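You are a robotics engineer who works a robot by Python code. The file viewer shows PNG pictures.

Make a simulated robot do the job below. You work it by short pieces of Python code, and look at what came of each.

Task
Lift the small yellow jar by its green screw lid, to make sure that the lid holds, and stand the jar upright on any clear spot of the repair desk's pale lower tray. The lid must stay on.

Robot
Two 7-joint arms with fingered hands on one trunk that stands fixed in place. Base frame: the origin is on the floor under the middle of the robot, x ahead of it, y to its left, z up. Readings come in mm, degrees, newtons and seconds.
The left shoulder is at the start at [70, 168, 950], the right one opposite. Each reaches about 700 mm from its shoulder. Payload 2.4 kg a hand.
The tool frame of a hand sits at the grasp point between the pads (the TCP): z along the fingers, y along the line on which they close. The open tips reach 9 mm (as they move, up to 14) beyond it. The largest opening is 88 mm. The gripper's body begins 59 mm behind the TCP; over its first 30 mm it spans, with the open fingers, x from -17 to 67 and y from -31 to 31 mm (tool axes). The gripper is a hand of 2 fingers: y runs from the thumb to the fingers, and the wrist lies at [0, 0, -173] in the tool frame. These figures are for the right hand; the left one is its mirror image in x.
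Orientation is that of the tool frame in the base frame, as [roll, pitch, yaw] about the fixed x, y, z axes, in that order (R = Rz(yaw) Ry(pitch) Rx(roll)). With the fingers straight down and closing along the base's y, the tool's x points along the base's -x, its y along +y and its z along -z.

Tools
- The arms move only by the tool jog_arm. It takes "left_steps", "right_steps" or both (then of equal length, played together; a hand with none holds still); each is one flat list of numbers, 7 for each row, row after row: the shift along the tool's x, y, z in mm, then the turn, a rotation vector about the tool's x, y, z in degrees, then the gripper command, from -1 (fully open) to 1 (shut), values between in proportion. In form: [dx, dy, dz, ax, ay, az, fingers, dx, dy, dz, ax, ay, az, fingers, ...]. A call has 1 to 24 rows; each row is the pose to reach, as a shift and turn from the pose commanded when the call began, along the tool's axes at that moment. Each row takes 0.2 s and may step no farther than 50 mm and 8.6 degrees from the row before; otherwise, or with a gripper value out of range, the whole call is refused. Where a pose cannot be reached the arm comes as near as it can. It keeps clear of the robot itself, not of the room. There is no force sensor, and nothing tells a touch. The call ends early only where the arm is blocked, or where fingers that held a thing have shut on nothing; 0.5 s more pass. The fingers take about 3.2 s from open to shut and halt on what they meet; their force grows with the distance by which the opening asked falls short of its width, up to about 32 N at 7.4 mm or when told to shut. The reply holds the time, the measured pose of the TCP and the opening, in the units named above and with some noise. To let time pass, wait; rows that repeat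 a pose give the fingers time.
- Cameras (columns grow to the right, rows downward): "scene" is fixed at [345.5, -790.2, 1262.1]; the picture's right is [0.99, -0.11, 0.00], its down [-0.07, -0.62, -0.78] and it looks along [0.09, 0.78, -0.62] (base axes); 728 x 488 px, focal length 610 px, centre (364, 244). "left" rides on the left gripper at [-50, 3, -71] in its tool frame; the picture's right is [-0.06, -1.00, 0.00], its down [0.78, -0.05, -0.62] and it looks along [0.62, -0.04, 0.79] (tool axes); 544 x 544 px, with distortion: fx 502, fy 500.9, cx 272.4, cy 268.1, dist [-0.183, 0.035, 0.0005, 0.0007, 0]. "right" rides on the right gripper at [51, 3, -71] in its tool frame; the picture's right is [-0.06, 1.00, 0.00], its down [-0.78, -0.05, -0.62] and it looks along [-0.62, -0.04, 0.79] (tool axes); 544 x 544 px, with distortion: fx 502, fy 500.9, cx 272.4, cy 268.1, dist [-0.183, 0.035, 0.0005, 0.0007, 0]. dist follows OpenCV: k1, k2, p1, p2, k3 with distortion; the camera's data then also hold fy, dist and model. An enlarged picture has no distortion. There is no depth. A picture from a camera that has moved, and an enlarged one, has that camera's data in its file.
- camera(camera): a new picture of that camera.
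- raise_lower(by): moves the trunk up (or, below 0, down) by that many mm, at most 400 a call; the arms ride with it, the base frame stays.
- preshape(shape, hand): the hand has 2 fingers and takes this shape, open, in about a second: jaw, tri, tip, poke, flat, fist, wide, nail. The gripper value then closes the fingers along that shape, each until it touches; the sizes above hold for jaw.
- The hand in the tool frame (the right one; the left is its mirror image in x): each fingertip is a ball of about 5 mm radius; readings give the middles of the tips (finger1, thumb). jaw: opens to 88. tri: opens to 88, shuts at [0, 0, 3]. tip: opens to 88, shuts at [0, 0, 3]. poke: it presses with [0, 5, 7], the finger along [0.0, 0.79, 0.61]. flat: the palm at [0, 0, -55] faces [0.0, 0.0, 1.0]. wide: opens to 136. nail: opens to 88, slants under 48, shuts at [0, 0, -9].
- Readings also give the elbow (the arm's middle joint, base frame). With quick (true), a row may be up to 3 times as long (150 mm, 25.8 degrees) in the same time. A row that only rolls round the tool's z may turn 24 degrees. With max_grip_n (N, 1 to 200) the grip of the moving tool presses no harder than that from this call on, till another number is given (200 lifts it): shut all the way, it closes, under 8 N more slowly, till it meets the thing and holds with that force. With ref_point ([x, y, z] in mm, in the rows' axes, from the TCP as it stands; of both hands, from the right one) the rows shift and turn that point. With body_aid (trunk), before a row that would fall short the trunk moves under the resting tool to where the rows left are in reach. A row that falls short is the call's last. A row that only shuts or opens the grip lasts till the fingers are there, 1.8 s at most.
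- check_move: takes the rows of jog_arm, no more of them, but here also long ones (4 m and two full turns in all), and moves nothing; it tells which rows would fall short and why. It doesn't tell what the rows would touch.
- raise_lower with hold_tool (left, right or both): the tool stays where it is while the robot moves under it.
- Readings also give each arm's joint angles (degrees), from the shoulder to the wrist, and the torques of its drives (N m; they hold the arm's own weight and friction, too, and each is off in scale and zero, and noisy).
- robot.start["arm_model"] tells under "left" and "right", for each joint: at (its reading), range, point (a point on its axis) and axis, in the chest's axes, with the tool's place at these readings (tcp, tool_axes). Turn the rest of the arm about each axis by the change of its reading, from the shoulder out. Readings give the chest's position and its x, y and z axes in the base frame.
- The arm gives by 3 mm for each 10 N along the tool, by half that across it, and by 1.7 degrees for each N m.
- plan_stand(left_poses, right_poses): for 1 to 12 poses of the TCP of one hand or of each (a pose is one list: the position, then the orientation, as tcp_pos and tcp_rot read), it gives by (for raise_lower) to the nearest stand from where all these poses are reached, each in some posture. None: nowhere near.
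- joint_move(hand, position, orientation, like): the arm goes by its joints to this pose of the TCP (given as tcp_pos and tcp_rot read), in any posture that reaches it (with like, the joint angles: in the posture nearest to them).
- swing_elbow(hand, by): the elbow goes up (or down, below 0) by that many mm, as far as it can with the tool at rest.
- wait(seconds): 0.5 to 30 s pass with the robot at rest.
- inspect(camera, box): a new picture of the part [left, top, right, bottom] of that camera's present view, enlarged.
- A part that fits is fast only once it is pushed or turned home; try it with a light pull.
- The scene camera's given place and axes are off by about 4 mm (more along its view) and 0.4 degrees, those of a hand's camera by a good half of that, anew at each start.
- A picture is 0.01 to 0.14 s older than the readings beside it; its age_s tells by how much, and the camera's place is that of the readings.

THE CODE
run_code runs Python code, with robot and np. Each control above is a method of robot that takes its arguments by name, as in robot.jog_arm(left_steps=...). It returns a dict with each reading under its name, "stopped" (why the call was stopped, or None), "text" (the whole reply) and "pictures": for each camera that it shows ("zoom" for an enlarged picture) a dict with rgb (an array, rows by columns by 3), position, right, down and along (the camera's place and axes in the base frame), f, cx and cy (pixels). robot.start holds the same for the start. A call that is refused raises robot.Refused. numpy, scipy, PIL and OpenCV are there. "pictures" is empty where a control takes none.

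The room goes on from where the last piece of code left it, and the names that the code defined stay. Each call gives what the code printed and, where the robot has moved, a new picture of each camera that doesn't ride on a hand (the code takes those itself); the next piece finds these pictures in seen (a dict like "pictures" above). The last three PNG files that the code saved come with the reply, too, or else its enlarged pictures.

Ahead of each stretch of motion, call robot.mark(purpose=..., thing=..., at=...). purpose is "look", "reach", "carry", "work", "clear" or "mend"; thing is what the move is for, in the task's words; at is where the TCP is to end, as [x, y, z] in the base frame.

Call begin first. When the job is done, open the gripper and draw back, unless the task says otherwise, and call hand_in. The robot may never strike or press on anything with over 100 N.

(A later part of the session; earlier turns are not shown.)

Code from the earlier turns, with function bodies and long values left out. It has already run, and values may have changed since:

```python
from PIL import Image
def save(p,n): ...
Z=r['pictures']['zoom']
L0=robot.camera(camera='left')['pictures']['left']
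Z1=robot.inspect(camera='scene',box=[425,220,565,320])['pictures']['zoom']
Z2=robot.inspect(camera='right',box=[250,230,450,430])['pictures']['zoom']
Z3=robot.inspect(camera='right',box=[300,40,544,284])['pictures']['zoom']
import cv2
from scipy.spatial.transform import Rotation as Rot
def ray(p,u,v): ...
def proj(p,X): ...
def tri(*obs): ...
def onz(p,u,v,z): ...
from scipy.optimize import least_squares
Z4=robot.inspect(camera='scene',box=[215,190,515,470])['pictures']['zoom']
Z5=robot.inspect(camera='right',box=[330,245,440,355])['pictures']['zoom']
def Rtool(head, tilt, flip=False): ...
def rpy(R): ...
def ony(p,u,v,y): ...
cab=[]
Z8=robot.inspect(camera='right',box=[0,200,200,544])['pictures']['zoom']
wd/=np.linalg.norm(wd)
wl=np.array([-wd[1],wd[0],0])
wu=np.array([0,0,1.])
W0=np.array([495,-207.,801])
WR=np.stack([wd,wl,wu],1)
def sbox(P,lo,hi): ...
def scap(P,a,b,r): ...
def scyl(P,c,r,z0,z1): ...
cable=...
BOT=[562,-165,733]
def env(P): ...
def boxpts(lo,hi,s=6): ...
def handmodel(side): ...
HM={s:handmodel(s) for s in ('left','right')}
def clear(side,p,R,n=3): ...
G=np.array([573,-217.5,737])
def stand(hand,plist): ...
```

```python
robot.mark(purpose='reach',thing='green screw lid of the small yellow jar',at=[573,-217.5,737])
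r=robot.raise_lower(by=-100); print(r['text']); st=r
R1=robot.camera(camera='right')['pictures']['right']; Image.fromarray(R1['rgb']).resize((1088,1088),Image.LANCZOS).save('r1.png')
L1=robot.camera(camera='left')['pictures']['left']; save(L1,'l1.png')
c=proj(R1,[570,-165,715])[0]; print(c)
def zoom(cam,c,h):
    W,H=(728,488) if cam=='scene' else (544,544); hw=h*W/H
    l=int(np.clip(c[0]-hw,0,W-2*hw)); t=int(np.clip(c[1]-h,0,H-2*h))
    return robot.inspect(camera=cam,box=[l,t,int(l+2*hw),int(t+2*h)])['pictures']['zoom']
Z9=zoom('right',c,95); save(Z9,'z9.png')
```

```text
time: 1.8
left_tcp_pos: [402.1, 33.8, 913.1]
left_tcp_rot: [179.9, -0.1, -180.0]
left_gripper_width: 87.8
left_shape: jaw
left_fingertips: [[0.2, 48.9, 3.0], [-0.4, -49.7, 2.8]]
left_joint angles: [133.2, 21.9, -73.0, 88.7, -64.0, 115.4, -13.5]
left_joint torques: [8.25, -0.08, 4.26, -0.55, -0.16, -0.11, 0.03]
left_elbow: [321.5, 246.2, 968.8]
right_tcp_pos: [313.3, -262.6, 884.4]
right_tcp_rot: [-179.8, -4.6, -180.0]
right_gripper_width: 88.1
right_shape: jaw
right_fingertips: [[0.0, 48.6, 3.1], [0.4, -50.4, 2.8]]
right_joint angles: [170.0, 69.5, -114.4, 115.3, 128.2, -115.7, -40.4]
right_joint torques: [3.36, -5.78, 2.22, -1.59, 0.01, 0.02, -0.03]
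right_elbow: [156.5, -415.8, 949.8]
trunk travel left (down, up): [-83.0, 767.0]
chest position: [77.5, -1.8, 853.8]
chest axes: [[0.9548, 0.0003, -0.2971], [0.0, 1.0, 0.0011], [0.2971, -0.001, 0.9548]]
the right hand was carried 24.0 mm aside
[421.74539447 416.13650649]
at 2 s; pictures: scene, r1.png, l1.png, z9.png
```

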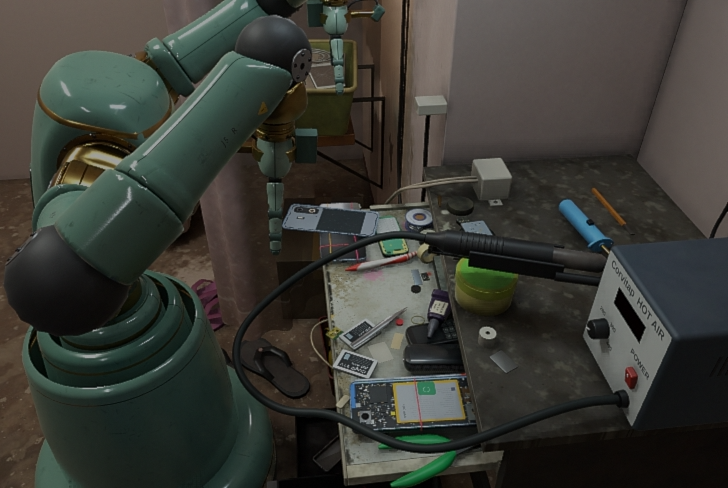

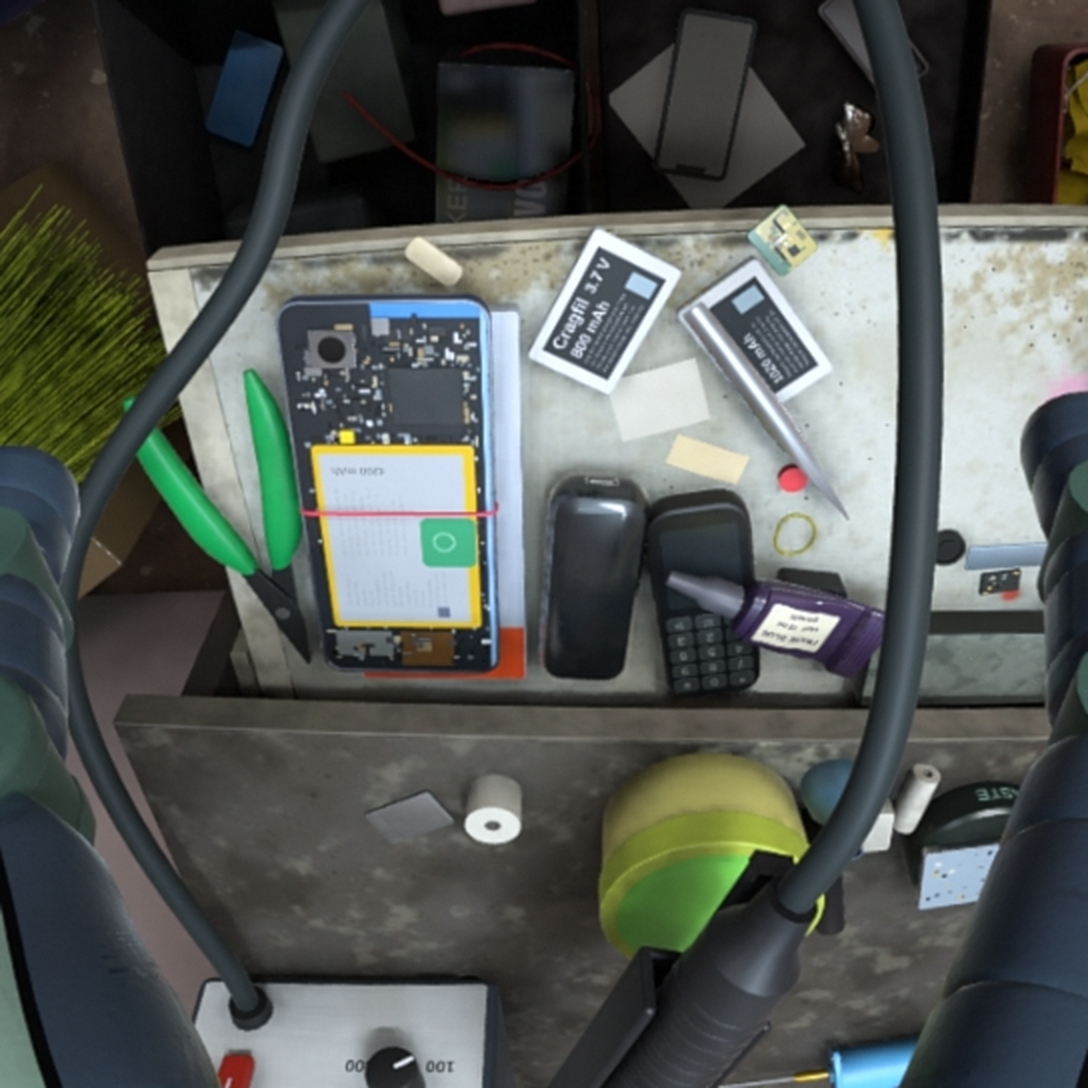

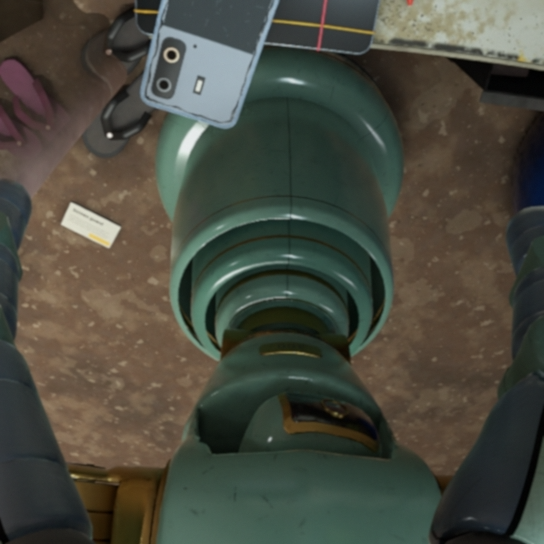

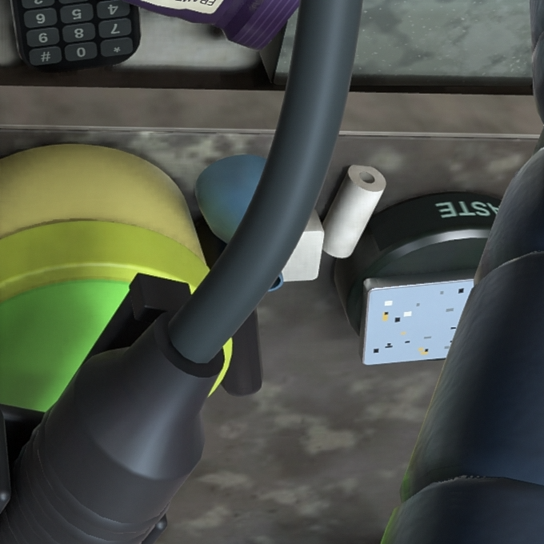

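```python
print('blue top',tri((Z5,292,297),(Z9,271,282)))
print('block',tri((Z5,376,322),(Z9,317,279)),tri((Z5,381,248),(Z9,323,231)))
print('tube',tri((Z5,441,165),(Z9,367,178)),tri((Z5,402,286),(Z9,337,256)))
print('dark end',tri((Z5,265,487),(Z9,242,395)))
print('pcb',tri((Z5,440,314),(Z9,365,279)),tri((Z5,440,446),(Z9,363,365)))
print('stop',tri((Z5,89,211),(Z9,136,273),(Z1,36,162)),tri((Z5,89,211),(Z9,136,273)))
print('wand rear',tri((Z2,296,196),(Z9,196,352)))
print('roll',tri((Z2,9,179),(R1,492/2,825/2)),'red',tri((Z3,139,300),(R1,792/2,478/2)),'ring',tri((Z3,142,347),(R1,795/2,535/2)))
print('near wall',tri((Z2,155,267),(R1,641/2,948/2)),tri((Z2,164,319),(R1,650/2,1012/2)),'far wall',tri((Z2,279,340),(Z9,165,522)))
g3=[(0,303),(30,290),(60,282),(95,279),(125,280)]; g3b=[(620,900),(632,930),(650,947),(632,878)]
for z in (740,744,748):
    P=np.array([onz(Z9,u,v,z)[:2] for u,v in g3]+[onz(R1,u/2,v/2,z)[:2] for u,v in g3b])
    s=least_squares(lambda q:np.linalg.norm(P-q[:2],axis=1)-34.3,[573,-217]); print(z,s.x.round(1),s.fun.round(1))
print('top phone',tri((L0,191,27),(L1,172,55)),tri((L1,172,55),(Z4,276,35)),tri((L1,163,85),(Z4,249,34)))
print('stack corner',tri((L1,369,52),(Z4,287,122)),tri((L0,352,24),(L1,369,52)))
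Z10=robot.inspect(camera='scene',box=[150,0,480,260])['pictures']['zoom']; 
im=(np.clip((Z10['rgb']/255.)**0.6,0,1)*255).astype(np.uint8); Image.fromarray(im).resize((im.shape[1]*2,im.shape[0]*2),Image.LANCZOS).save('z10.png')
AM=robot.start['arm_model']
def fk(side,q,st):
    m=AM[side];R=np.eye(3);t=np.zeros(3);pts=[]
    for i in range(7):
        p=np.array(m['point'][i]);a=np.array(m['axis'][i]);a=a/np.linalg.norm(a)
        pts.append(R@p+t)
        Ri=Rot.from_rotvec(a*np.radians(q[i]-m['at'][i])).as_matrix()
        t=t+R@(p-Ri@p);R=R@Ri
    C=np.array(st['chest axes']).T;c=np.array(st['chest position'])
    return C@(R@np.array(m['tcp'])+t)+c, C@R@np.array(m['tool_axes']).T, np.array(pts)@C.T+c
for s in ('left','right'):
    p,R,pts=fk(s,st[s+'_joint angles'],st);print(p.round(1),rpy(R).round(1),pts.round(0))
```

```text
blue top (array([ 558.7, -166.5,  733.7]), [0.1, 0.1])
block (array([ 591.9, -141.7,  707.3]), [0.6, 0.6]) (array([ 572.9, -142. ,  705.2]), [0.4, 0.4])
tube (array([ 552.7, -131.9,  703.6]), [0.4, 0.4]) (array([ 582.4, -137.1,  706.8]), [0.5, 0.5])
dark end (array([ 619.3, -166.1,  727.1]), [0.5, 0.5])
pcb (array([ 584. , -130.8,  714. ]), [0.6, 0.6]) (array([ 617. , -128.1,  719.7]), [0.6, 0.6])
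stop (array([ 493.3, -214.2,  779.9]), [1.4, 0.9, 1.9]) (array([ 495. , -213.6,  779.5]), [0.6, 0.6])
wand rear (array([ 492.5, -205.8,  801. ]), [0.4, 0.4])
roll (array([ 557.4, -295.6,  714.1]), [0.8, 0.8]) red (array([ 475. , -172.6,  612.5]), [0.2, 0.2]) ring (array([ 499.2, -170.6,  617.6]), [0.3, 0.3])
near wall (array([ 538.1, -245.3,  781.5]), [0.5, 0.5]) (array([ 538.2, -244. ,  803.5]), [0.6, 0.6]) far wall (array([ 550.1, -208.4,  803.3]), [0.4, 0.4])
740 [ 579.7 -215.9] [-0.  -0.8 -1.2 -1.5 -1.3  1.7 -2.3 -2.4  3.2]
744 [ 574.5 -216. ] [ 0.2 -0.7 -1.2 -1.6 -1.6  1.8 -2.3 -2.7  3.3]
748 [ 569.2 -216.1] [ 0.4 -0.6 -1.1 -1.9 -1.9  1.9 -2.4 -3.   3.5]
top phone (array([356.8, 103.5, 624.1]), [0.0, 0.0]) (array([359.4, 102. , 631.7]), [0.5, 0.5]) (array([333.9, 110.6, 628. ]), [1.7, 1.7])
stack corner (array([365.6, -34.1, 627.7]), [3.0, 3.0]) (array([365.2, -38.5, 611.2]), [0.8, 0.8])
[399.4  35.2 915.7] [ 179.9    0.2 -179.9] [[  93.  103.  849.]
 [  93.  167.  849.]
 [ 161.  197.  882.]
 [ 324.  244.  971.]
 [ 363.  184. 1016.]
 [ 399.   35. 1089.]
 [ 399.   35. 1034.]]
[ 310.  -261.6  886.5] [-179.7   -4.5 -180. ] [[  93. -104.  849.]
 [  93. -169.  849.]
 [ 106. -245.  874.]
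 [ 157. -413.  949.]
 [ 219. -378.  994.]
 [ 323. -261. 1059.]
 [ 319. -261. 1004.]]
at 2 s; pictures: z10.png
```

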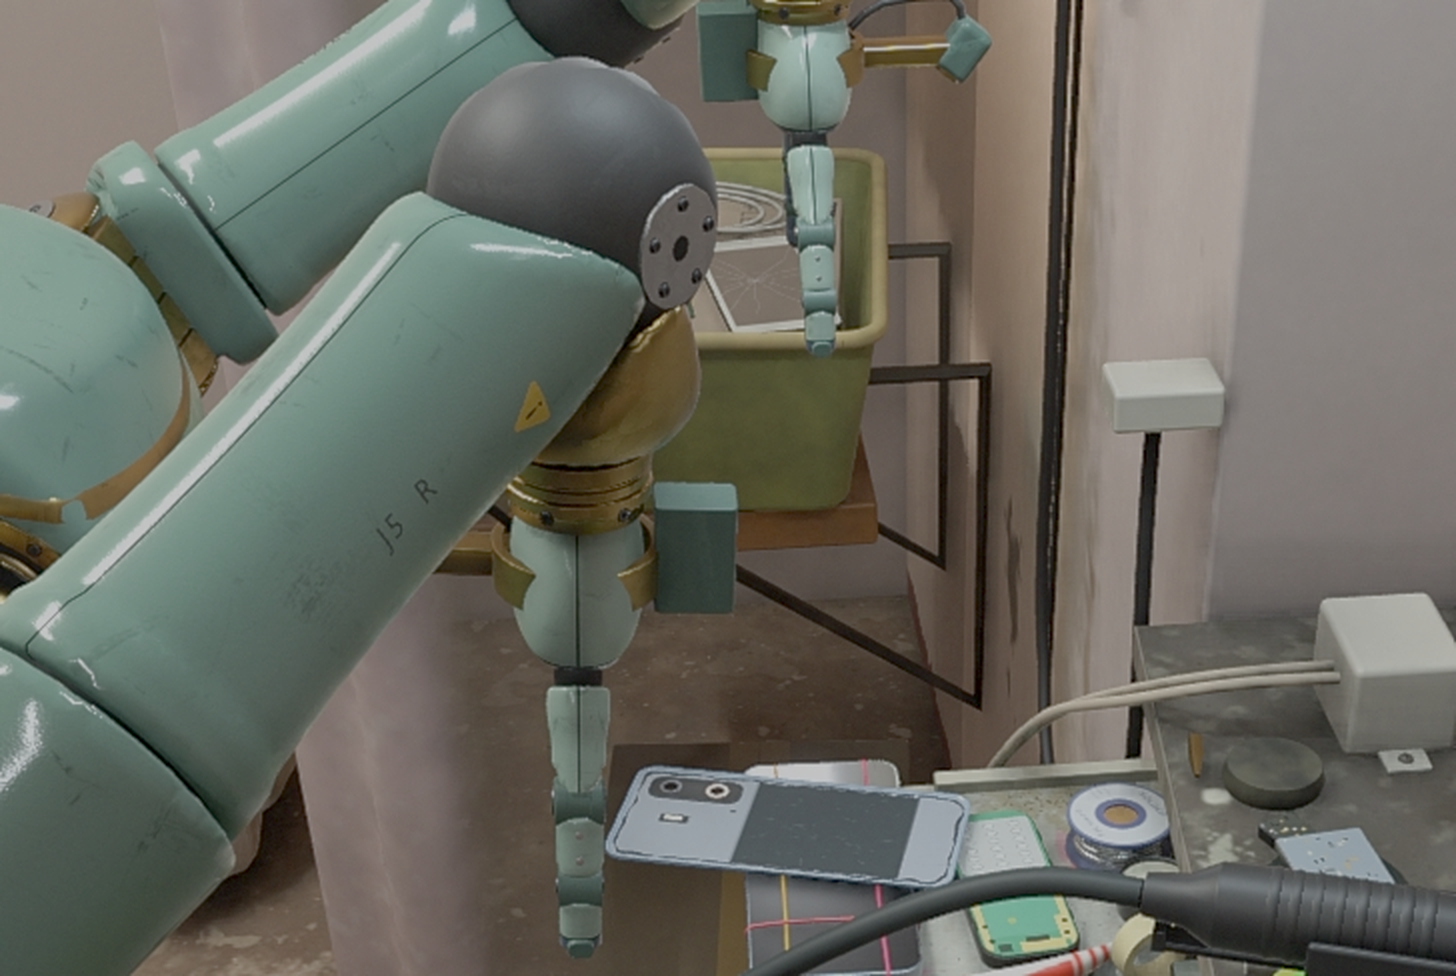

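```python
BOT=[559,-166.5,734]; W0=np.array([495,-207.,802])
def env(P):
    Q=(P-W0)@WR
    D={}
    rad=np.interp(Q[:,0],[0,14,28],[7.5,8.5,16.3]); rr=np.hypot(Q[:,1],Q[:,2])
    D['wand']=np.minimum(scap(Q,[30,0,0],[220,0,0],16.3),scap(Q,[0,0,-1],[28,0,0],8.5))
    D['cradle']=np.minimum(sbox(Q,[51,-21,-22],[162,20,2]),sbox(Q,[-1,-8,-23],[162,8,-13]))
    D['cable']=np.min([scap(P,a,b,6) for a,b in zip(cable[:-1],cable[1:])],0)
    Pd=P.copy(); Pd[:,0]-=0.072*(P[:,1]+296)
    D['desk']=sbox(Pd,[527,-440,680],[950,100,699])
    D['tray']=sbox(P,[365,-440,590],[600,90,616])
    D['bottle']=np.minimum(scyl(P,BOT[:2],13,699,719),scyl(P,BOT[:2],5,699,BOT[2]))
    D['roll']=scyl(P,[557,-295],9,699,715)
    D['tin']=scyl(P,[596,-106],30,699,719)
    D['small']=sbox(P,[550,-158,699],[600,-125,709])
    D['slab']=sbox(P,[572,-177,699],[621,-161,729])
    D['station']=sbox(P,[655,-440,699],[800,-300,850])
    D['trayitems']=np.minimum(sbox(P,[470,-400,615],[560,-180,640]),sbox(P,[510,-200,615],[560,-30,645]))
    D['phones']=sbox(P,[320,-38,615],[470,130,640])
    return D
def handmodel(side):
    parts={}
    F=[]
    for s in (1,-1):
        ch=[(49,3,5.5),(49,-12,7),(45,-36,8),(24,-62,9)]
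        for a,b in zip(ch[:-1],ch[1:]):
            for t in np.linspace(0,1,7):
                y,z,r=np.array(a)*(1-t)+np.array(b)*t; F.append([0,s*y,z,r])
    parts['fing']=np.array(F)
    z0=lambda P:np.c_[P,np.zeros(len(P))]
    parts['body']=z0(boxpts([-17,-31,-91],[17,31,-59],8))
    parts['cam']=np.array([[54,3,-77,14],[40,3,-82,7],[28,3,-82,7]],float)
    parts['box']=z0(boxpts([-42,-14,-104],[-17,14,-69],8))
    parts['wrist']=np.array([[0,0,z,r] for z,r in ((-100,22),(-115,26),(-130,30),(-150,32),(-173,36))],float)
    if side=='left':
        for k in parts: parts[k][:,0]*=-1
    return parts
HM={s:handmodel(s) for s in ('left','right')}
SH={'left':np.array([93,167,849.]),'right':np.array([93,-169,849.])}
path=[(573,-217,0),(573,-218,7),(559,-223,8),(540,-222,8),(520,-211,8),(503,-190,8),(485,-160,8)]
def jarpts(r0=38,r1=40):
    a=np.radians(np.arange(0,360,10));o=[]
    for r,z in ((r0-1,-38),(r0,-34),(r0,-22),(r1,-9),(r1,7),(25,7),(12,7)): o.append(np.c_[r*np.cos(a),r*np.sin(a),np.full(len(a),z)])
    return np.concatenate(o)
JP=jarpts()
for x,y,l in path: print((x,y,l),sorted([(round(float(d.min()),1),k) for k,d in env(JP+[x,y,737+l]).items()])[:3])
for side,flip,tilts,hs in (('right',False,(45,50,55),range(-115,-59,5)),('right',True,(55,60,65,70),range(-115,-59,5)),('left',False,(60,65,70),range(-115,-49,5))):
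  for t in tilts:
    print(side,flip,t)
    for x,y,l in path[:-1]:
        res=[]
        for h in hs:
            R=Rtool(h,t,flip);p=np.array([x,y,737+l])-3*R[:,2]
            d=np.linalg.norm(p-173*R[:,2]-SH[side])
            if d<508: res.append((clear(side,p,R,2),h,round(d)))
        print('   ',(x,y,l),max(res,key=lambda r:r[0][0][0]+0.1*r[0][1][0]))
```

```text
(573, -217, 0) [(0.0, 'desk'), (0.0, 'slab'), (1.8, 'bottle')]
(573, -218, 7) [(2.8, 'bottle'), (3.0, 'slab'), (7.0, 'desk')]
(559, -223, 8) [(5.5, 'bottle'), (8.0, 'desk'), (10.3, 'slab')]
(540, -222, 8) [(7.7, 'bottle'), (8.0, 'desk'), (17.2, 'slab')]
(520, -211, 8) [(8.0, 'desk'), (8.2, 'bottle'), (23.0, 'small')]
(503, -190, 8) [(8.0, 'desk'), (9.8, 'bottle'), (19.3, 'small')]
(485, -160, 8) [(16.8, 'desk'), (23.6, 'bottle'), (27.1, 'cradle')]
right False 45
    (573, -217, 0) ([(21.4, 'box', 'cradle'), (22.4, 'cam', 'tin')], -100, 507)
    (573, -218, 7) ([(17.5, 'fing', 'cradle'), (22.9, 'fing', 'wand')], -100, 507)
    (559, -223, 8) ([(11.6, 'fing', 'cradle'), (18.1, 'body', 'cradle')], -105, 503)
    (540, -222, 8) ([(7.3, 'fing', 'cradle'), (14.2, 'body', 'cradle')], -105, 484)
    (520, -211, 8) ([(13.7, 'fing', 'cable'), (15.2, 'fing', 'cradle')], -95, 446)
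    (503, -190, 8) ([(20.7, 'fing', 'bottle'), (23.2, 'fing', 'cradle')], -100, 444)
right False 50
    (573, -217, 0) ([(14.1, 'cam', 'tin'), (22.5, 'fing', 'cradle')], -95, 499)
    (573, -218, 7) ([(16.7, 'fing', 'cradle'), (21.1, 'cam', 'tin')], -95, 499)
    (559, -223, 8) ([(14.3, 'fing', 'cradle'), (22.1, 'cam', 'tin')], -105, 507)
    (540, -222, 8) ([(10.3, 'fing', 'cradle'), (18.9, 'body', 'cradle')], -105, 488)
    (520, -211, 8) ([(16.9, 'fing', 'cable'), (17.5, 'fing', 'cradle')], -95, 448)
    (503, -190, 8) ([(22.0, 'fing', 'bottle'), (22.0, 'fing', 'cradle')], -105, 458)
right False 55
    (573, -217, 0) ([(12.8, 'cam', 'tin'), (14.0, 'fing', 'cradle')], -75, 452)
    (573, -218, 7) ([(12.7, 'cam', 'tin'), (18.9, 'fing', 'cradle')], -95, 502)
    (559, -223, 8) ([(13.7, 'cam', 'tin'), (14.9, 'fing', 'cradle')], -100, 499)
    (540, -222, 8) ([(13.2, 'fing', 'cradle'), (14.4, 'cam', 'tin')], -105, 492)
    (520, -211, 8) ([(19.8, 'fing', 'cradle'), (20.1, 'fing', 'cable')], -95, 451)
    (503, -190, 8) ([(21.1, 'fing', 'cradle'), (22.6, 'fing', 'bottle')], -110, 473)
right True 55
    (573, -217, 0) ([(24.2, 'fing', 'slab'), (24.4, 'cam', 'cradle')], -95, 502)
    (573, -218, 7) ([(18.9, 'fing', 'cradle'), (26.0, 'fing', 'wand')], -95, 502)
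    (559, -223, 8) ([(14.9, 'fing', 'cradle'), (22.5, 'cam', 'wand')], -100, 499)
    (540, -222, 8) ([(13.2, 'fing', 'cradle'), (18.6, 'cam', 'wand')], -105, 492)
    (520, -211, 8) ([(19.8, 'fing', 'cradle'), (20.1, 'fing', 'cable')], -95, 451)
    (503, -190, 8) ([(21.1, 'fing', 'cradle'), (22.6, 'fing', 'bottle')], -110, 473)
right True 60
    (573, -217, 0) ([(17.6, 'box', 'tin'), (21.1, 'body', 'bottle')], -95, 505)
    (573, -218, 7) ([(20.9, 'fing', 'cradle'), (24.6, 'box', 'tin')], -95, 504)
    (559, -223, 8) ([(17.3, 'fing', 'cradle'), (23.6, 'box', 'slab')], -100, 502)
    (540, -222, 8) ([(15.9, 'fing', 'cradle'), (22.3, 'box', 'slab')], -105, 496)
    (520, -211, 8) ([(21.8, 'fing', 'cradle'), (23.3, 'fing', 'cable')], -95, 454)
    (503, -190, 8) ([(20.6, 'fing', 'cradle'), (22.3, 'fing', 'bottle')], -115, 489)
right True 65
    (573, -217, 0) ([(11.9, 'fing', 'slab'), (15.3, 'body', 'bottle')], -75, 453)
    (573, -218, 7) ([(17.4, 'box', 'tin'), (22.6, 'body', 'bottle')], -95, 507)
    (559, -223, 8) ([(19.2, 'box', 'slab'), (19.4, 'fing', 'cradle')], -100, 505)
    (540, -222, 8) ([(17.7, 'box', 'slab'), (18.5, 'fing', 'cradle')], -105, 500)
    (520, -211, 8) ([(21.8, 'fing', 'cradle'), (23.0, 'fing', 'bottle')], -100, 470)
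    (503, -190, 8) ([(19.5, 'fing', 'bottle'), (22.5, 'fing', 'cradle')], -115, 494)
right True 70
    (573, -217, 0) ([(9.9, 'fing', 'slab'), (10.5, 'box', 'tin')], -75, 454)
    (573, -218, 7) ([(16.0, 'box', 'tin'), (16.6, 'body', 'bottle')], -75, 453)
    (559, -223, 8) ([(16.2, 'fing', 'cradle'), (16.5, 'body', 'bottle')], -85, 467)
    (540, -222, 8) ([(16.5, 'fing', 'cradle'), (16.7, 'body', 'bottle')], -90, 463)
    (520, -211, 8) ([(18.3, 'body', 'bottle'), (19.3, 'fing', 'bottle')], -100, 474)
    (503, -190, 8) ([(16.5, 'fing', 'bottle'), (19.2, 'box', 'tin')], -115, 499)
left False 60
    (573, -217, 0) ([(13.8, 'fing', 'slab'), (17.2, 'fing', 'cradle')], -75, 501)
    (573, -218, 7) ([(10.7, 'fing', 'cradle'), (19.4, 'fing', 'wand')], -75, 501)
    (559, -223, 8) ([(7.6, 'fing', 'cradle'), (19.4, 'body', 'wand')], -80, 501)
    (540, -222, 8) ([(10.3, 'fing', 'cradle'), (21.6, 'cam', 'wand')], -90, 506)
    (520, -211, 8) ([(21.8, 'fing', 'cradle'), (23.3, 'fing', 'cable')], -95, 495)
    (503, -190, 8) ([(18.3, 'fing', 'bottle'), (25.2, 'fing', 'cradle')], -105, 496)
left False 65
    (573, -217, 0) ([(11.9, 'fing', 'slab'), (15.3, 'body', 'bottle')], -75, 497)
    (573, -218, 7) ([(16.3, 'fing', 'cradle'), (18.5, 'box', 'tin')], -80, 507)
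    (559, -223, 8) ([(10.9, 'fing', 'cradle'), (22.1, 'body', 'bottle')], -80, 497)
    (540, -222, 8) ([(13.5, 'fing', 'cradle'), (22.1, 'body', 'bottle')], -90, 503)
    (520, -211, 8) ([(21.8, 'fing', 'cradle'), (23.0, 'fing', 'bottle')], -100, 506)
    (503, -190, 8) ([(16.2, 'fing', 'bottle'), (24.1, 'fing', 'slab')], -105, 496)
left False 70
    (573, -217, 0) ([(9.9, 'fing', 'slab'), (10.5, 'box', 'tin')], -75, 494)
    (573, -218, 7) ([(16.0, 'box', 'tin'), (16.6, 'body', 'bottle')], -75, 494)
    (559, -223, 8) ([(16.2, 'fing', 'cradle'), (16.5, 'body', 'bottle')], -85, 507)
    (540, -222, 8) ([(16.5, 'fing', 'cradle'), (16.7, 'body', 'bottle')], -90, 502)
    (520, -211, 8) ([(18.3, 'body', 'bottle'), (19.3, 'fing', 'bottle')], -100, 506)
    (503, -190, 8) ([(13.9, 'fing', 'bottle'), (22.5, 'fing', 'slab')], -105, 496)
at 2 s; pictures: none, as the robot has not moved
```

```python
from scipy.spatial.transform import Slerp
def pose(st,side='left'): return np.array(st[side+'_tcp_pos'],float),Rot.from_euler('xyz',st[side+'_tcp_rot'],degrees=True).as_matrix()
def rows(ref,poses,g):
    p0,R0_=ref;o=[]
    for i,(p,R) in enumerate(poses):
        o+=[*(R0_.T@(np.array(p)-p0)),*Rot.from_matrix(R0_.T@R).as_rotvec(degrees=True),g[i] if hasattr(g,'__len__') else g]
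    return [float(x) for x in o]
def ease(n,a=0.25):
    t=np.arange(1,n+1)/n; v=1/(1-a)
    return np.where(t<a,v*t*t/(2*a),np.where(t>1-a,1-v*(1-t)**2/(2*a),v*(t-a/2)))
def line(A,B,n,a=0.25):
    s=Slerp([0,1],Rot.from_matrix([A[1],B[1]]))
    return [(A[0]*(1-u)+np.array(B[0])*u,s(np.clip(u,0,1)).as_matrix()) for u in ease(n,a)]
TILT=63
def P_(x,y,z,h,t=None):
    R=Rtool(h,t or TILT); return (np.array([x,y,z],float)-3*R[:,2],R)
cur=pose(st)
pre=P_(573-62*np.cos(np.radians(-79)),-217-62*np.sin(np.radians(-79)),737+48,-79)
way=line(cur,pre,16)
key=[P_(573,-217,737,-79),P_(573,-218,744,-79),P_(559,-223,744,-83),P_(540,-222,744,-89),P_(520,-211,745,-92),P_(503,-190,745,-90),P_(470,-140,745,-75),P_(445,-112,710,-60),P_(445,-112,653,-60)]
for p,R in way[::3]+key: print(p.round(),round(np.linalg.norm(p-173*R[:,2]-SH['left'])),clear('left',p,R))
print(robot.check_move(left_steps=rows(cur,way[1::2]+key,-1))['text'])
```

```text
[404.  32. 912.] 411 [(197.9, 'fing', 'cable'), (223.0, 'fing', 'wand'), (231.8, 'fing', 'cradle')]
[429.   3. 892.] 403 [(165.4, 'fing', 'cable'), (187.6, 'fing', 'wand'), (196.6, 'fing', 'cradle')]
[468. -44. 860.] 395 [(115.3, 'fing', 'cable'), (133.4, 'fing', 'wand'), (142.2, 'fing', 'cradle')]
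[508. -91. 829.] 406 [(69.5, 'fing', 'cable'), (81.2, 'fing', 'wand'), (88.6, 'fing', 'cradle')]
[ 546. -136.  798.] 446 [(38.0, 'fing', 'cable'), (39.9, 'fing', 'wand'), (41.7, 'fing', 'cradle')]
[ 561. -154.  786.] 470 [(31.7, 'fing', 'cradle'), (33.9, 'fing', 'wand'), (35.4, 'fing', 'cable')]
[ 572. -214.  738.] 506 [(14.0, 'fing', 'slab'), (14.8, 'box', 'tin'), (17.0, 'body', 'bottle')]
[ 572. -215.  745.] 507 [(14.6, 'fing', 'cradle'), (20.7, 'fing', 'slab'), (21.6, 'box', 'tin')]
[ 559. -220.  745.] 505 [(11.7, 'fing', 'cradle'), (22.4, 'box', 'bottle'), (23.1, 'body', 'bottle')]
[ 540. -219.  745.] 502 [(12.7, 'fing', 'cradle'), (23.2, 'body', 'bottle'), (23.2, 'cam', 'wand')]
[ 520. -208.  746.] 486 [(21.5, 'fing', 'bottle'), (23.3, 'fing', 'slab'), (23.6, 'fing', 'cable')]
[ 503. -187.  746.] 457 [(12.3, 'fing', 'bottle'), (22.3, 'fing', 'slab'), (25.8, 'fing', 'cable')]
[ 469. -137.  746.] 371 [(34.1, 'fing', 'cable'), (43.1, 'fing', 'small'), (45.4, 'fing', 'desk')]
[ 444. -110.  711.] 314 [(50.2, 'fing', 'desk'), (58.6, 'fing', 'cable'), (63.3, 'fing', 'trayitems')]
[ 444. -110.  654.] 330 [(8.3, 'box', 'phones'), (18.4, 'fing', 'trayitems'), (26.3, 'body', 'phones')]
every row is in reach
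left fingertips at the last pose, as now bent (base frame): [[488.0, -86.0, 653.0], [402.0, -135.0, 653.0]]
at 2 s; pictures: scene
```

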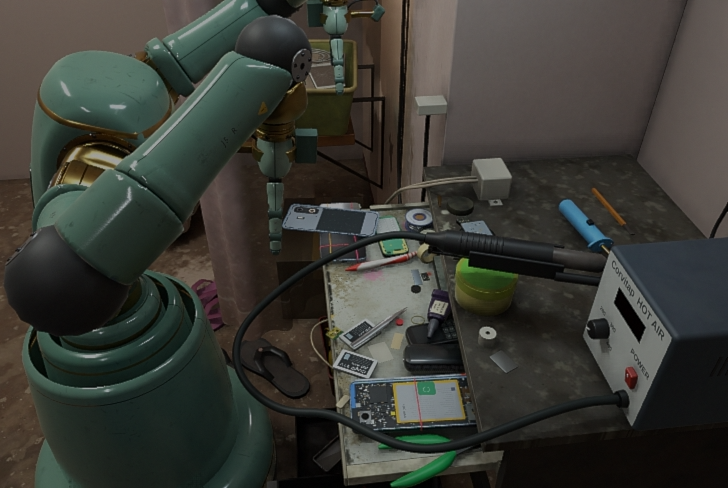

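```python
robot.mark(purpose='reach',thing='green screw lid of the small yellow jar',at=[572,-214,738])
st=robot.jog_arm(left_steps=rows(cur,way,-1)); print(st['text']); cmd=way[-1]; print(cmd[0],rpy(cmd[1]))
def big(p,n,k=2,g=1.0):
    im=(np.clip((p['rgb']/255.)**g,0,1)*255).astype(np.uint8); Image.fromarray(im).resize((im.shape[1]*k,im.shape[0]*k),Image.LANCZOS).save(n)
L2=robot.camera(camera='left')['pictures']['left']; big(L2,'l2.png')
S2=robot.inspect(camera='scene',box=[390,150,630,310])['pictures']['zoom']; big(S2,'s2.png',2,0.6)
R2=zoom('right',[420,430],110); big(R2,'r2.png')
```

```text
time: 6.1
left_tcp_pos: [560.6, -152.4, 786.1]
left_tcp_rot: [-179.9, 63.1, 101.0]
left_gripper_width: 87.8
left_shape: jaw
left_fingertips: [[0.2, 48.9, 3.0], [-0.4, -49.7, 2.8]]
left_joint angles: [96.2, 8.0, -65.9, 66.4, -79.0, 49.2, -123.4]
left_joint torques: [11.13, 0.13, 4.59, 1.67, -0.02, -0.21, 0.11]
left_elbow: [360.6, 183.3, 808.6]
right_tcp_pos: [312.8, -261.4, 883.4]
right_tcp_rot: [-179.8, -4.7, -180.0]
right_gripper_width: 88.1
right_shape: jaw
right_fingertips: [[0.0, 48.6, 3.1], [0.4, -50.4, 2.8]]
right_joint angles: [169.9, 69.5, -114.5, 115.4, 128.2, -115.5, -40.3]
right_joint torques: [3.73, -5.36, 2.44, -1.67, 0.02, -0.07, -0.03]
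right_elbow: [156.7, -409.2, 949.7]
left joints allow a turn about the tool's z of: [40.0, -360.0]
trunk travel left (down, up): [-83.0, 767.0]
chest position: [77.8, -2.1, 854.2]
chest axes: [[0.9548, 0.0004, -0.2972], [0.0, 1.0, 0.0014], [0.2972, -0.0013, 0.9548]]
[ 560.65980611 -153.51520595  786.3619715 ] [-180.   63.  101.]
at 6 s; pictures: scene, l2.png, s2.png, r2.png
```

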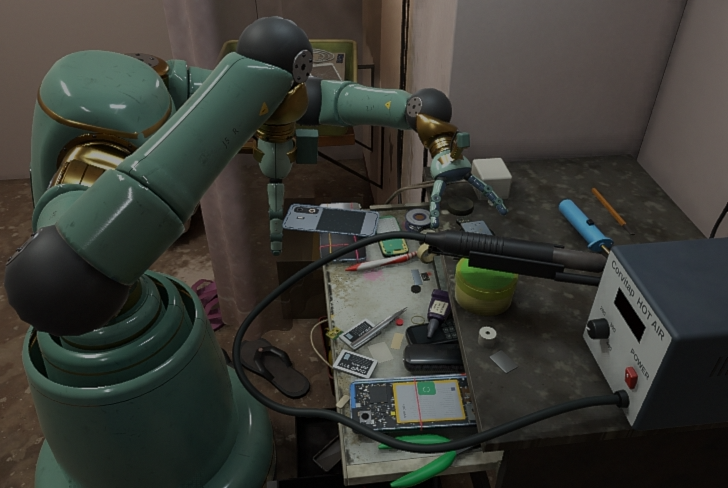

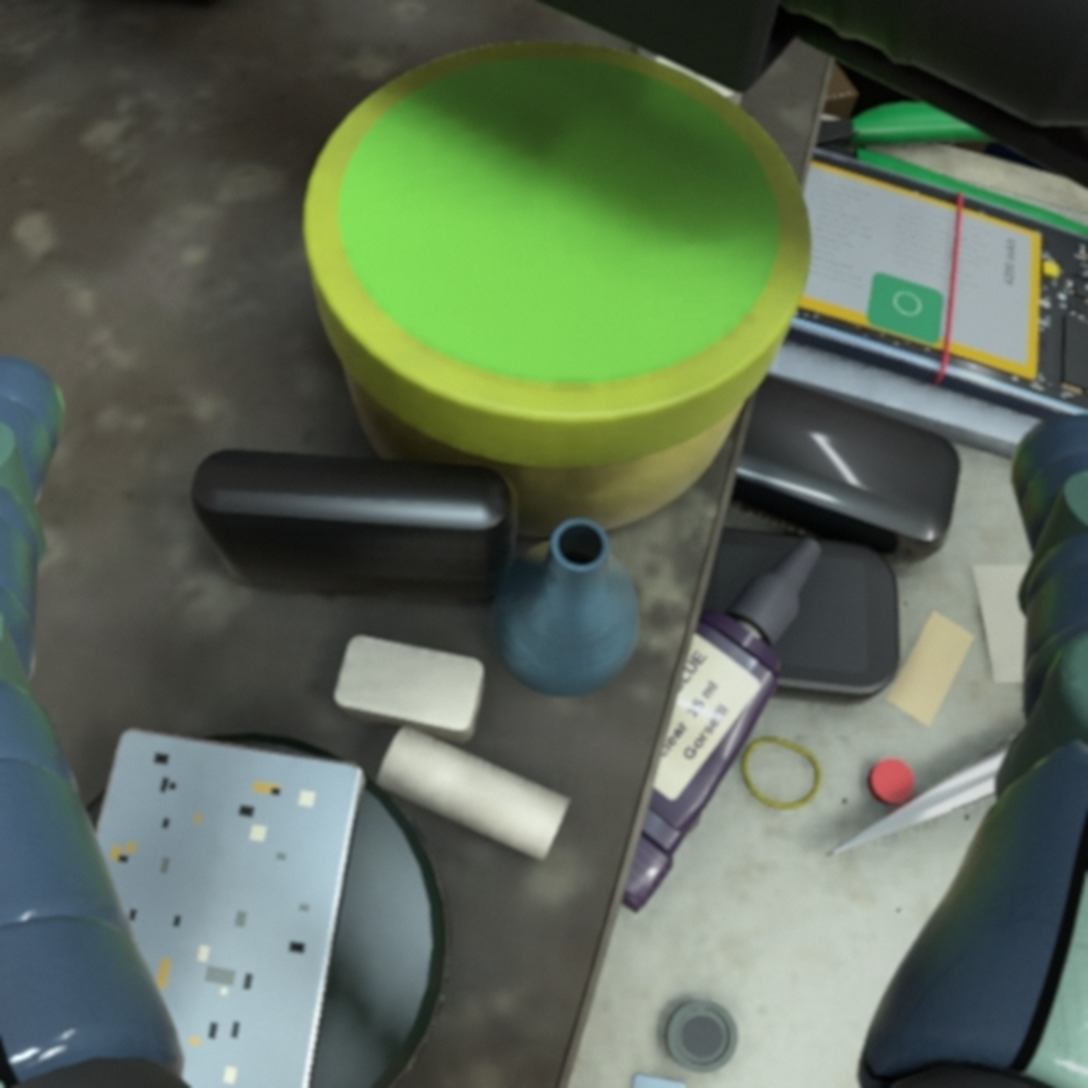

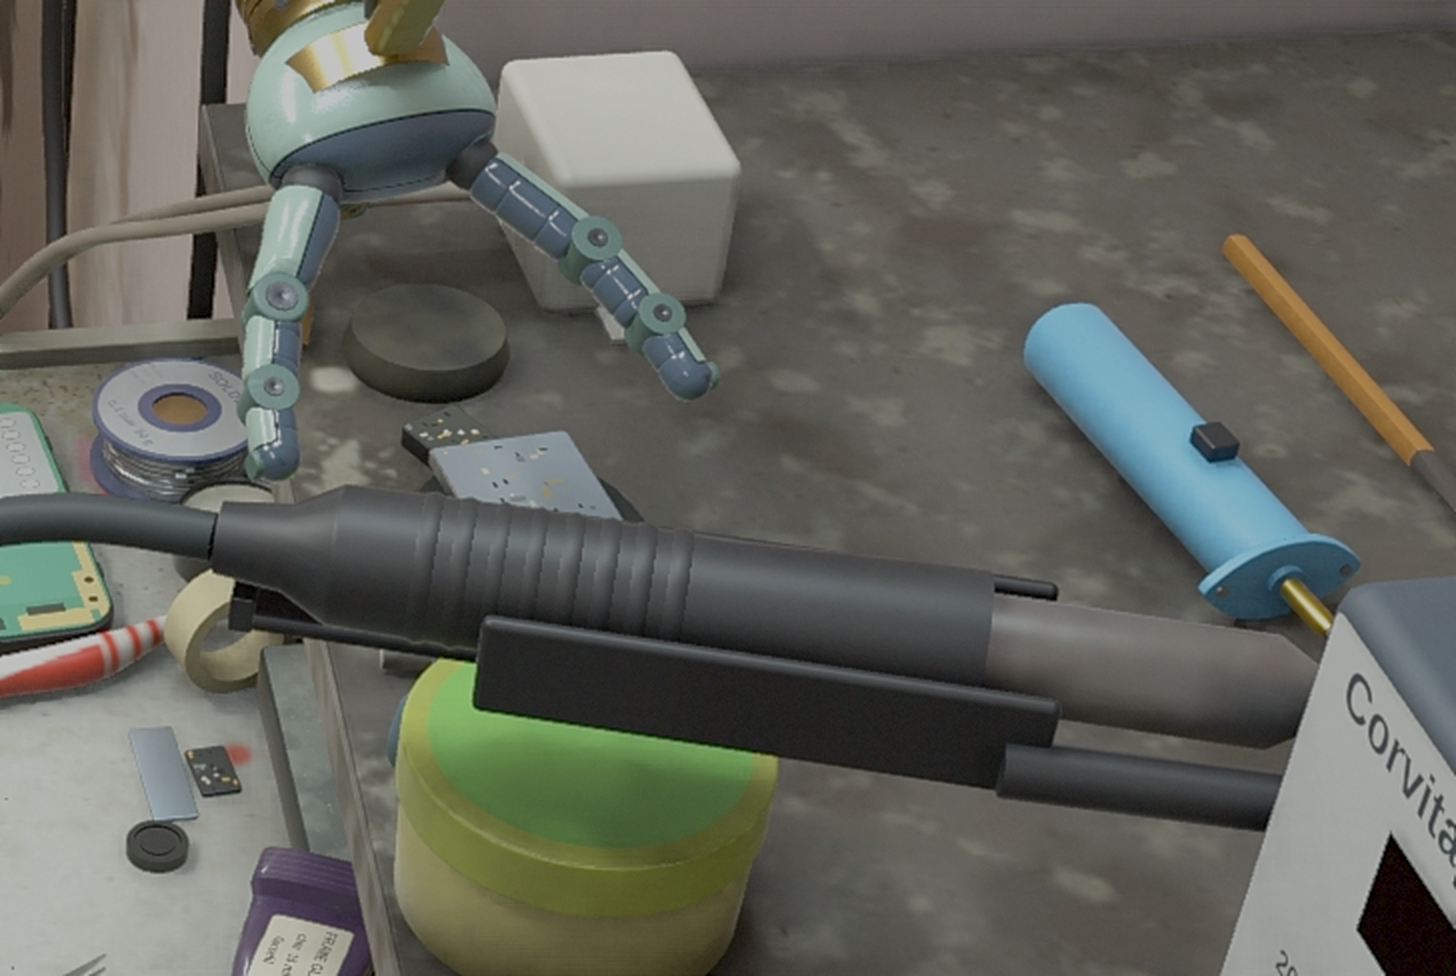

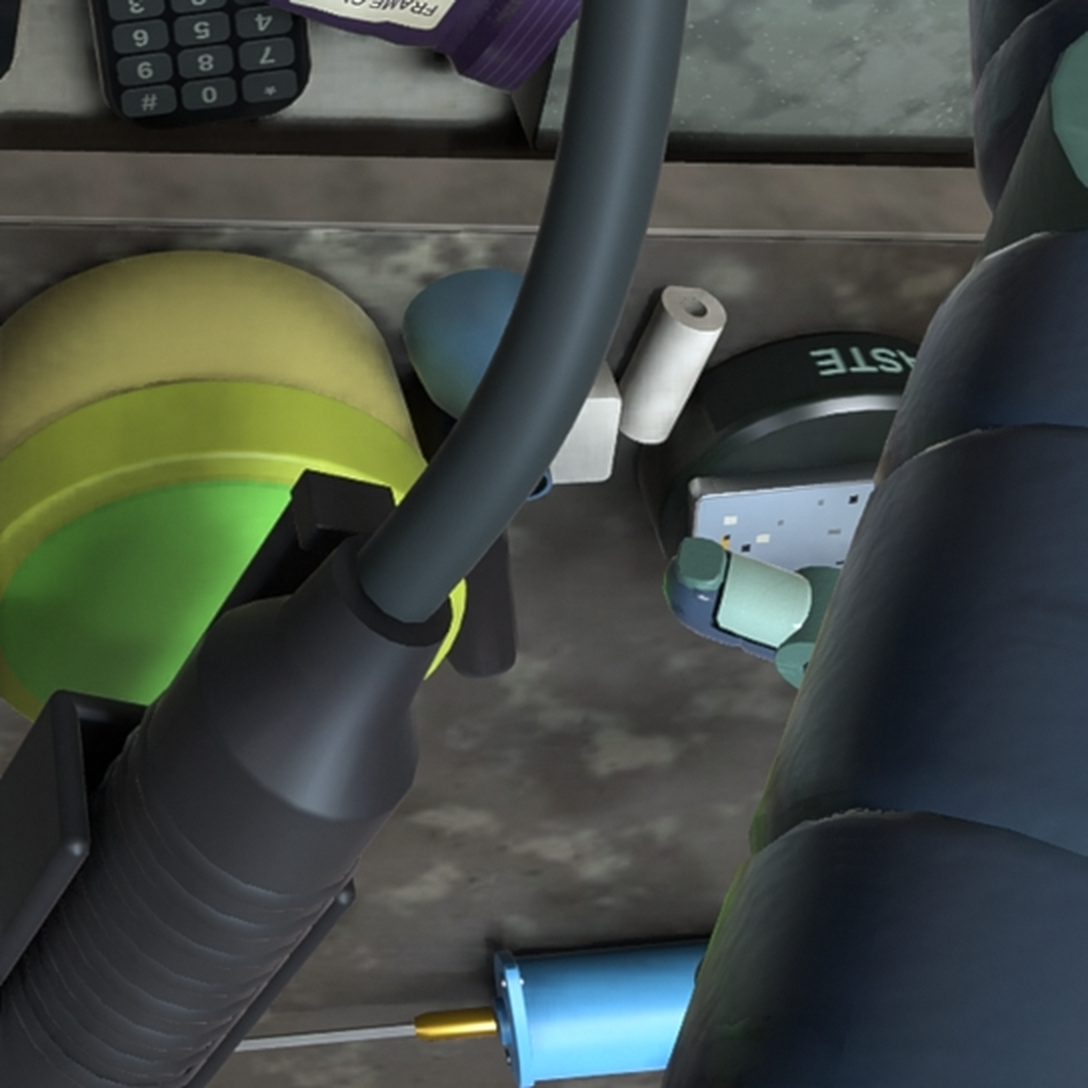

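```python
def tips(st):
    p,R=pose(st); return np.array(st['left_fingertips'])@R.T+p
tp=tips(st);print(tp.round(1))
print('L',proj(L2,tp)*2,'S',proj(S2,tp)*2,'R',proj(R2,tp)*2)
print('tip near tri',tri((S2,275/2,456/2),(R2,706/2,587/2)))
def disc(p):
    a=p['rgb'].astype(float); m=((a[...,1]>1.38*a[...,0])&(a[...,1]>1.5*a[...,2])&(a[...,1]>50)).astype(np.uint8)
    m=cv2.morphologyEx(m,cv2.MORPH_OPEN,np.ones((3,3)))
    c=max(cv2.findContours(m,cv2.RETR_EXTERNAL,cv2.CHAIN_APPROX_NONE)[0],key=cv2.contourArea)[:,0]; return c.astype(float)+0.5
def circ(p,pts,z):
    P=np.array([onz(p,u,v,z)[:2] for u,v in pts]); s=least_squares(lambda q:np.linalg.norm(P-q[:2],axis=1)-q[2],[*P.mean(0),30],loss='soft_l1',f_scale=0.3); return s.x.round(1),s.fun.std().round(2)
c=disc(L2)[::6]
outer=np.array([(304,215),(325,140),(385,82),(460,51),(540,41),(630,50),(740,105),(790,165),(810,240),(312,270)])/2
for z in (740,742,744,746,748): print(z,circ(L2,c,z),circ(L2,outer,z-1))
lb=np.array([(345,370),(400,420),(480,455),(570,466),(660,452),(730,415),(765,380)])/2
for z in (726,728,730,732): print('lid bottom',z,circ(L2,lb,z))
print('bottle',tri((L2,290,272.5),(Z5,292,297),(Z9,271,282)),onz(L2,290,272.5,734))
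print('belly',circ(L2,np.array([(494,625),(510,670),(565,695),(620,672),(639,620),(625,575)])/2,710))
print('slab',[onz(L2,u/2,v/2,727) for u,v in ((215,452),(495,468),(516,510),(193,495))])
print('pcb',tri((L2,363/2,766/2),(Z5,440,314),(Z9,365,279)),tri((L2,126/2,730/2),(Z5,440,446),(Z9,363,365)))
print('red',tri((L2,891/2,779/2),(Z3,139,300),(Z,230,314)),'ring',tri((L2,781/2,773/2),(Z3,142,347),(Z,270,310)),'cap',tri((L2,351,518),(Z3,267,357),(Z,266,240)))
print('far wall bottom corner',[onz(L2,745/2,92/2,z) for z in (778,781,784)])
# finger joints in tool frame from scene
p,R=pose(st)
for u,v in ((275,456),(272,385),(280,296),(310,185),(688,376),(662,313),(597,237),(472,165)):
    o,d=ray(S2,u/2,v/2); t=((p-o)@R[:,0])/(d@R[:,0]); print((R.T@(o+t*d-p)).round(1))
```

```text
[[ 609.1 -145.7  784.5]
 [ 512.3 -164.4  785.2]]
L [[  13.2506313   449.65958158]
 [1045.8952277   500.71392788]] S [[687.98900905 372.46766336]
 [277.32048823 449.92471086]] R [[718.44245273 969.8267271 ]
 [694.57199081 580.25945896]]
tip near tri (array([ 512.4, -163.8,  784.7]), [1.4, 1.4])
740 (array([ 571.5, -230.6,   36.5]), np.float64(0.17)) (array([ 571.8, -231.4,   42.8]), np.float64(0.26))
742 (array([ 571.2, -228.7,   36. ]), np.float64(0.17)) (array([ 571.5, -229.4,   42.2]), np.float64(0.25))
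744 (array([ 571. , -226.8,   35.4]), np.float64(0.17)) (array([ 571.2, -227.6,   41.5]), np.float64(0.26))
746 (array([ 570.7, -224.9,   34.8]), np.float64(0.17)) (array([ 570.9, -225.7,   40.8]), np.float64(0.24))
748 (array([ 570.4, -223. ,   34.2]), np.float64(0.17)) (array([ 570.7, -223.8,   40.1]), np.float64(0.25))
lid bottom 726 (array([ 571.8, -231.6,   44.1]), np.float64(0.05))
lid bottom 728 (array([ 571.5, -229.9,   43.5]), np.float64(0.05))
lid bottom 730 (array([ 571.3, -228.1,   42.8]), np.float64(0.06))
lid bottom 732 (array([ 571.1, -226.5,   42.2]), np.float64(0.05))
bottle (array([ 554.6, -168.6,  738.3]), [2.0, 1.0, 1.2]) [ 555.6 -172.5  734. ]
belly (array([ 555.2, -169.6,   12.3]), np.float64(0.4))
slab [array([ 615. , -177.4,  727. ]), array([ 571.3, -185.4,  727. ]), array([ 566.4, -179.1,  727. ]), array([ 615.6, -169.3,  727. ])]
pcb (array([ 577.6, -134.5,  720.6]), [2.5, 1.9, 1.1]) (array([ 611.9, -130.8,  724.5]), [1.7, 1.5, 0.8])
red (array([ 468. , -177.6,  624.5]), [1.7, 3.0, 1.9]) ring (array([ 495.5, -174.1,  621.7]), [1.6, 3.1, 2.1]) cap (array([ 504.5, -109.3,  623.3]), [1.3, 2.6, 1.6])
far wall bottom corner [array([ 547.6, -220.4,  778. ]), array([ 547.8, -216.6,  781. ]), array([ 548.1, -212.9,  784. ])]
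[ -0.  -50.5   3.9]
[ -0.  -45.6 -12.8]
[ -0.  -36.6 -33.6]
[  0.  -20.6 -59.6]
[ 0.  48.5  3.9]
[ -0.   48.4 -12.4]
[  0.   40.6 -33.9]
[  0.   18.4 -57.4]
at 6 s; pictures: none, as the robot has not moved
```

```python
ZLa=robot.inspect(camera='left',box=[0,160,110,270])['pictures']['zoom']
ZLb=robot.inspect(camera='left',box=[434,180,544,290])['pictures']['zoom']
a=np.array(Image.fromarray(L2['rgb'][160:280,0:80]).resize((480,720),Image.BICUBIC)); b=np.array(Image.fromarray(L2['rgb'][180:300,464:544]).resize((480,720),Image.BICUBIC))
R3=robot.camera(camera='right')['pictures']['right']
c_=np.array(Image.fromarray(R3['rgb'][200:320,0:80]).resize((480,720),Image.BICUBIC)); d_=np.array(Image.fromarray(R3['rgb'][180:300,464:544]).resize((480,720),Image.BICUBIC))
Image.fromarray(((np.hstack([a,b,c_,d_])/255.)**0.7*255).astype(np.uint8)).save('tips.png')
pr,Rr=pose(st,'right'); tr=np.array(st['right_fingertips'])@Rr.T+pr
print(proj(R3,tr),proj(L2,tp))
S3=zoom('scene',[285,215],55); big(S3,'s3.png',2,0.6); print(proj(S3,tr)*2)
```

```text
[[530.80767303 220.68067727]
 [  4.6636272  247.54354282]] [[  6.62531565 224.82979079]
 [522.94761385 250.35696394]]
[[653.74349675 298.04809853]
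 [652.10220756 783.70238112]]
at 6 s; pictures: tips.png, s3.png
```

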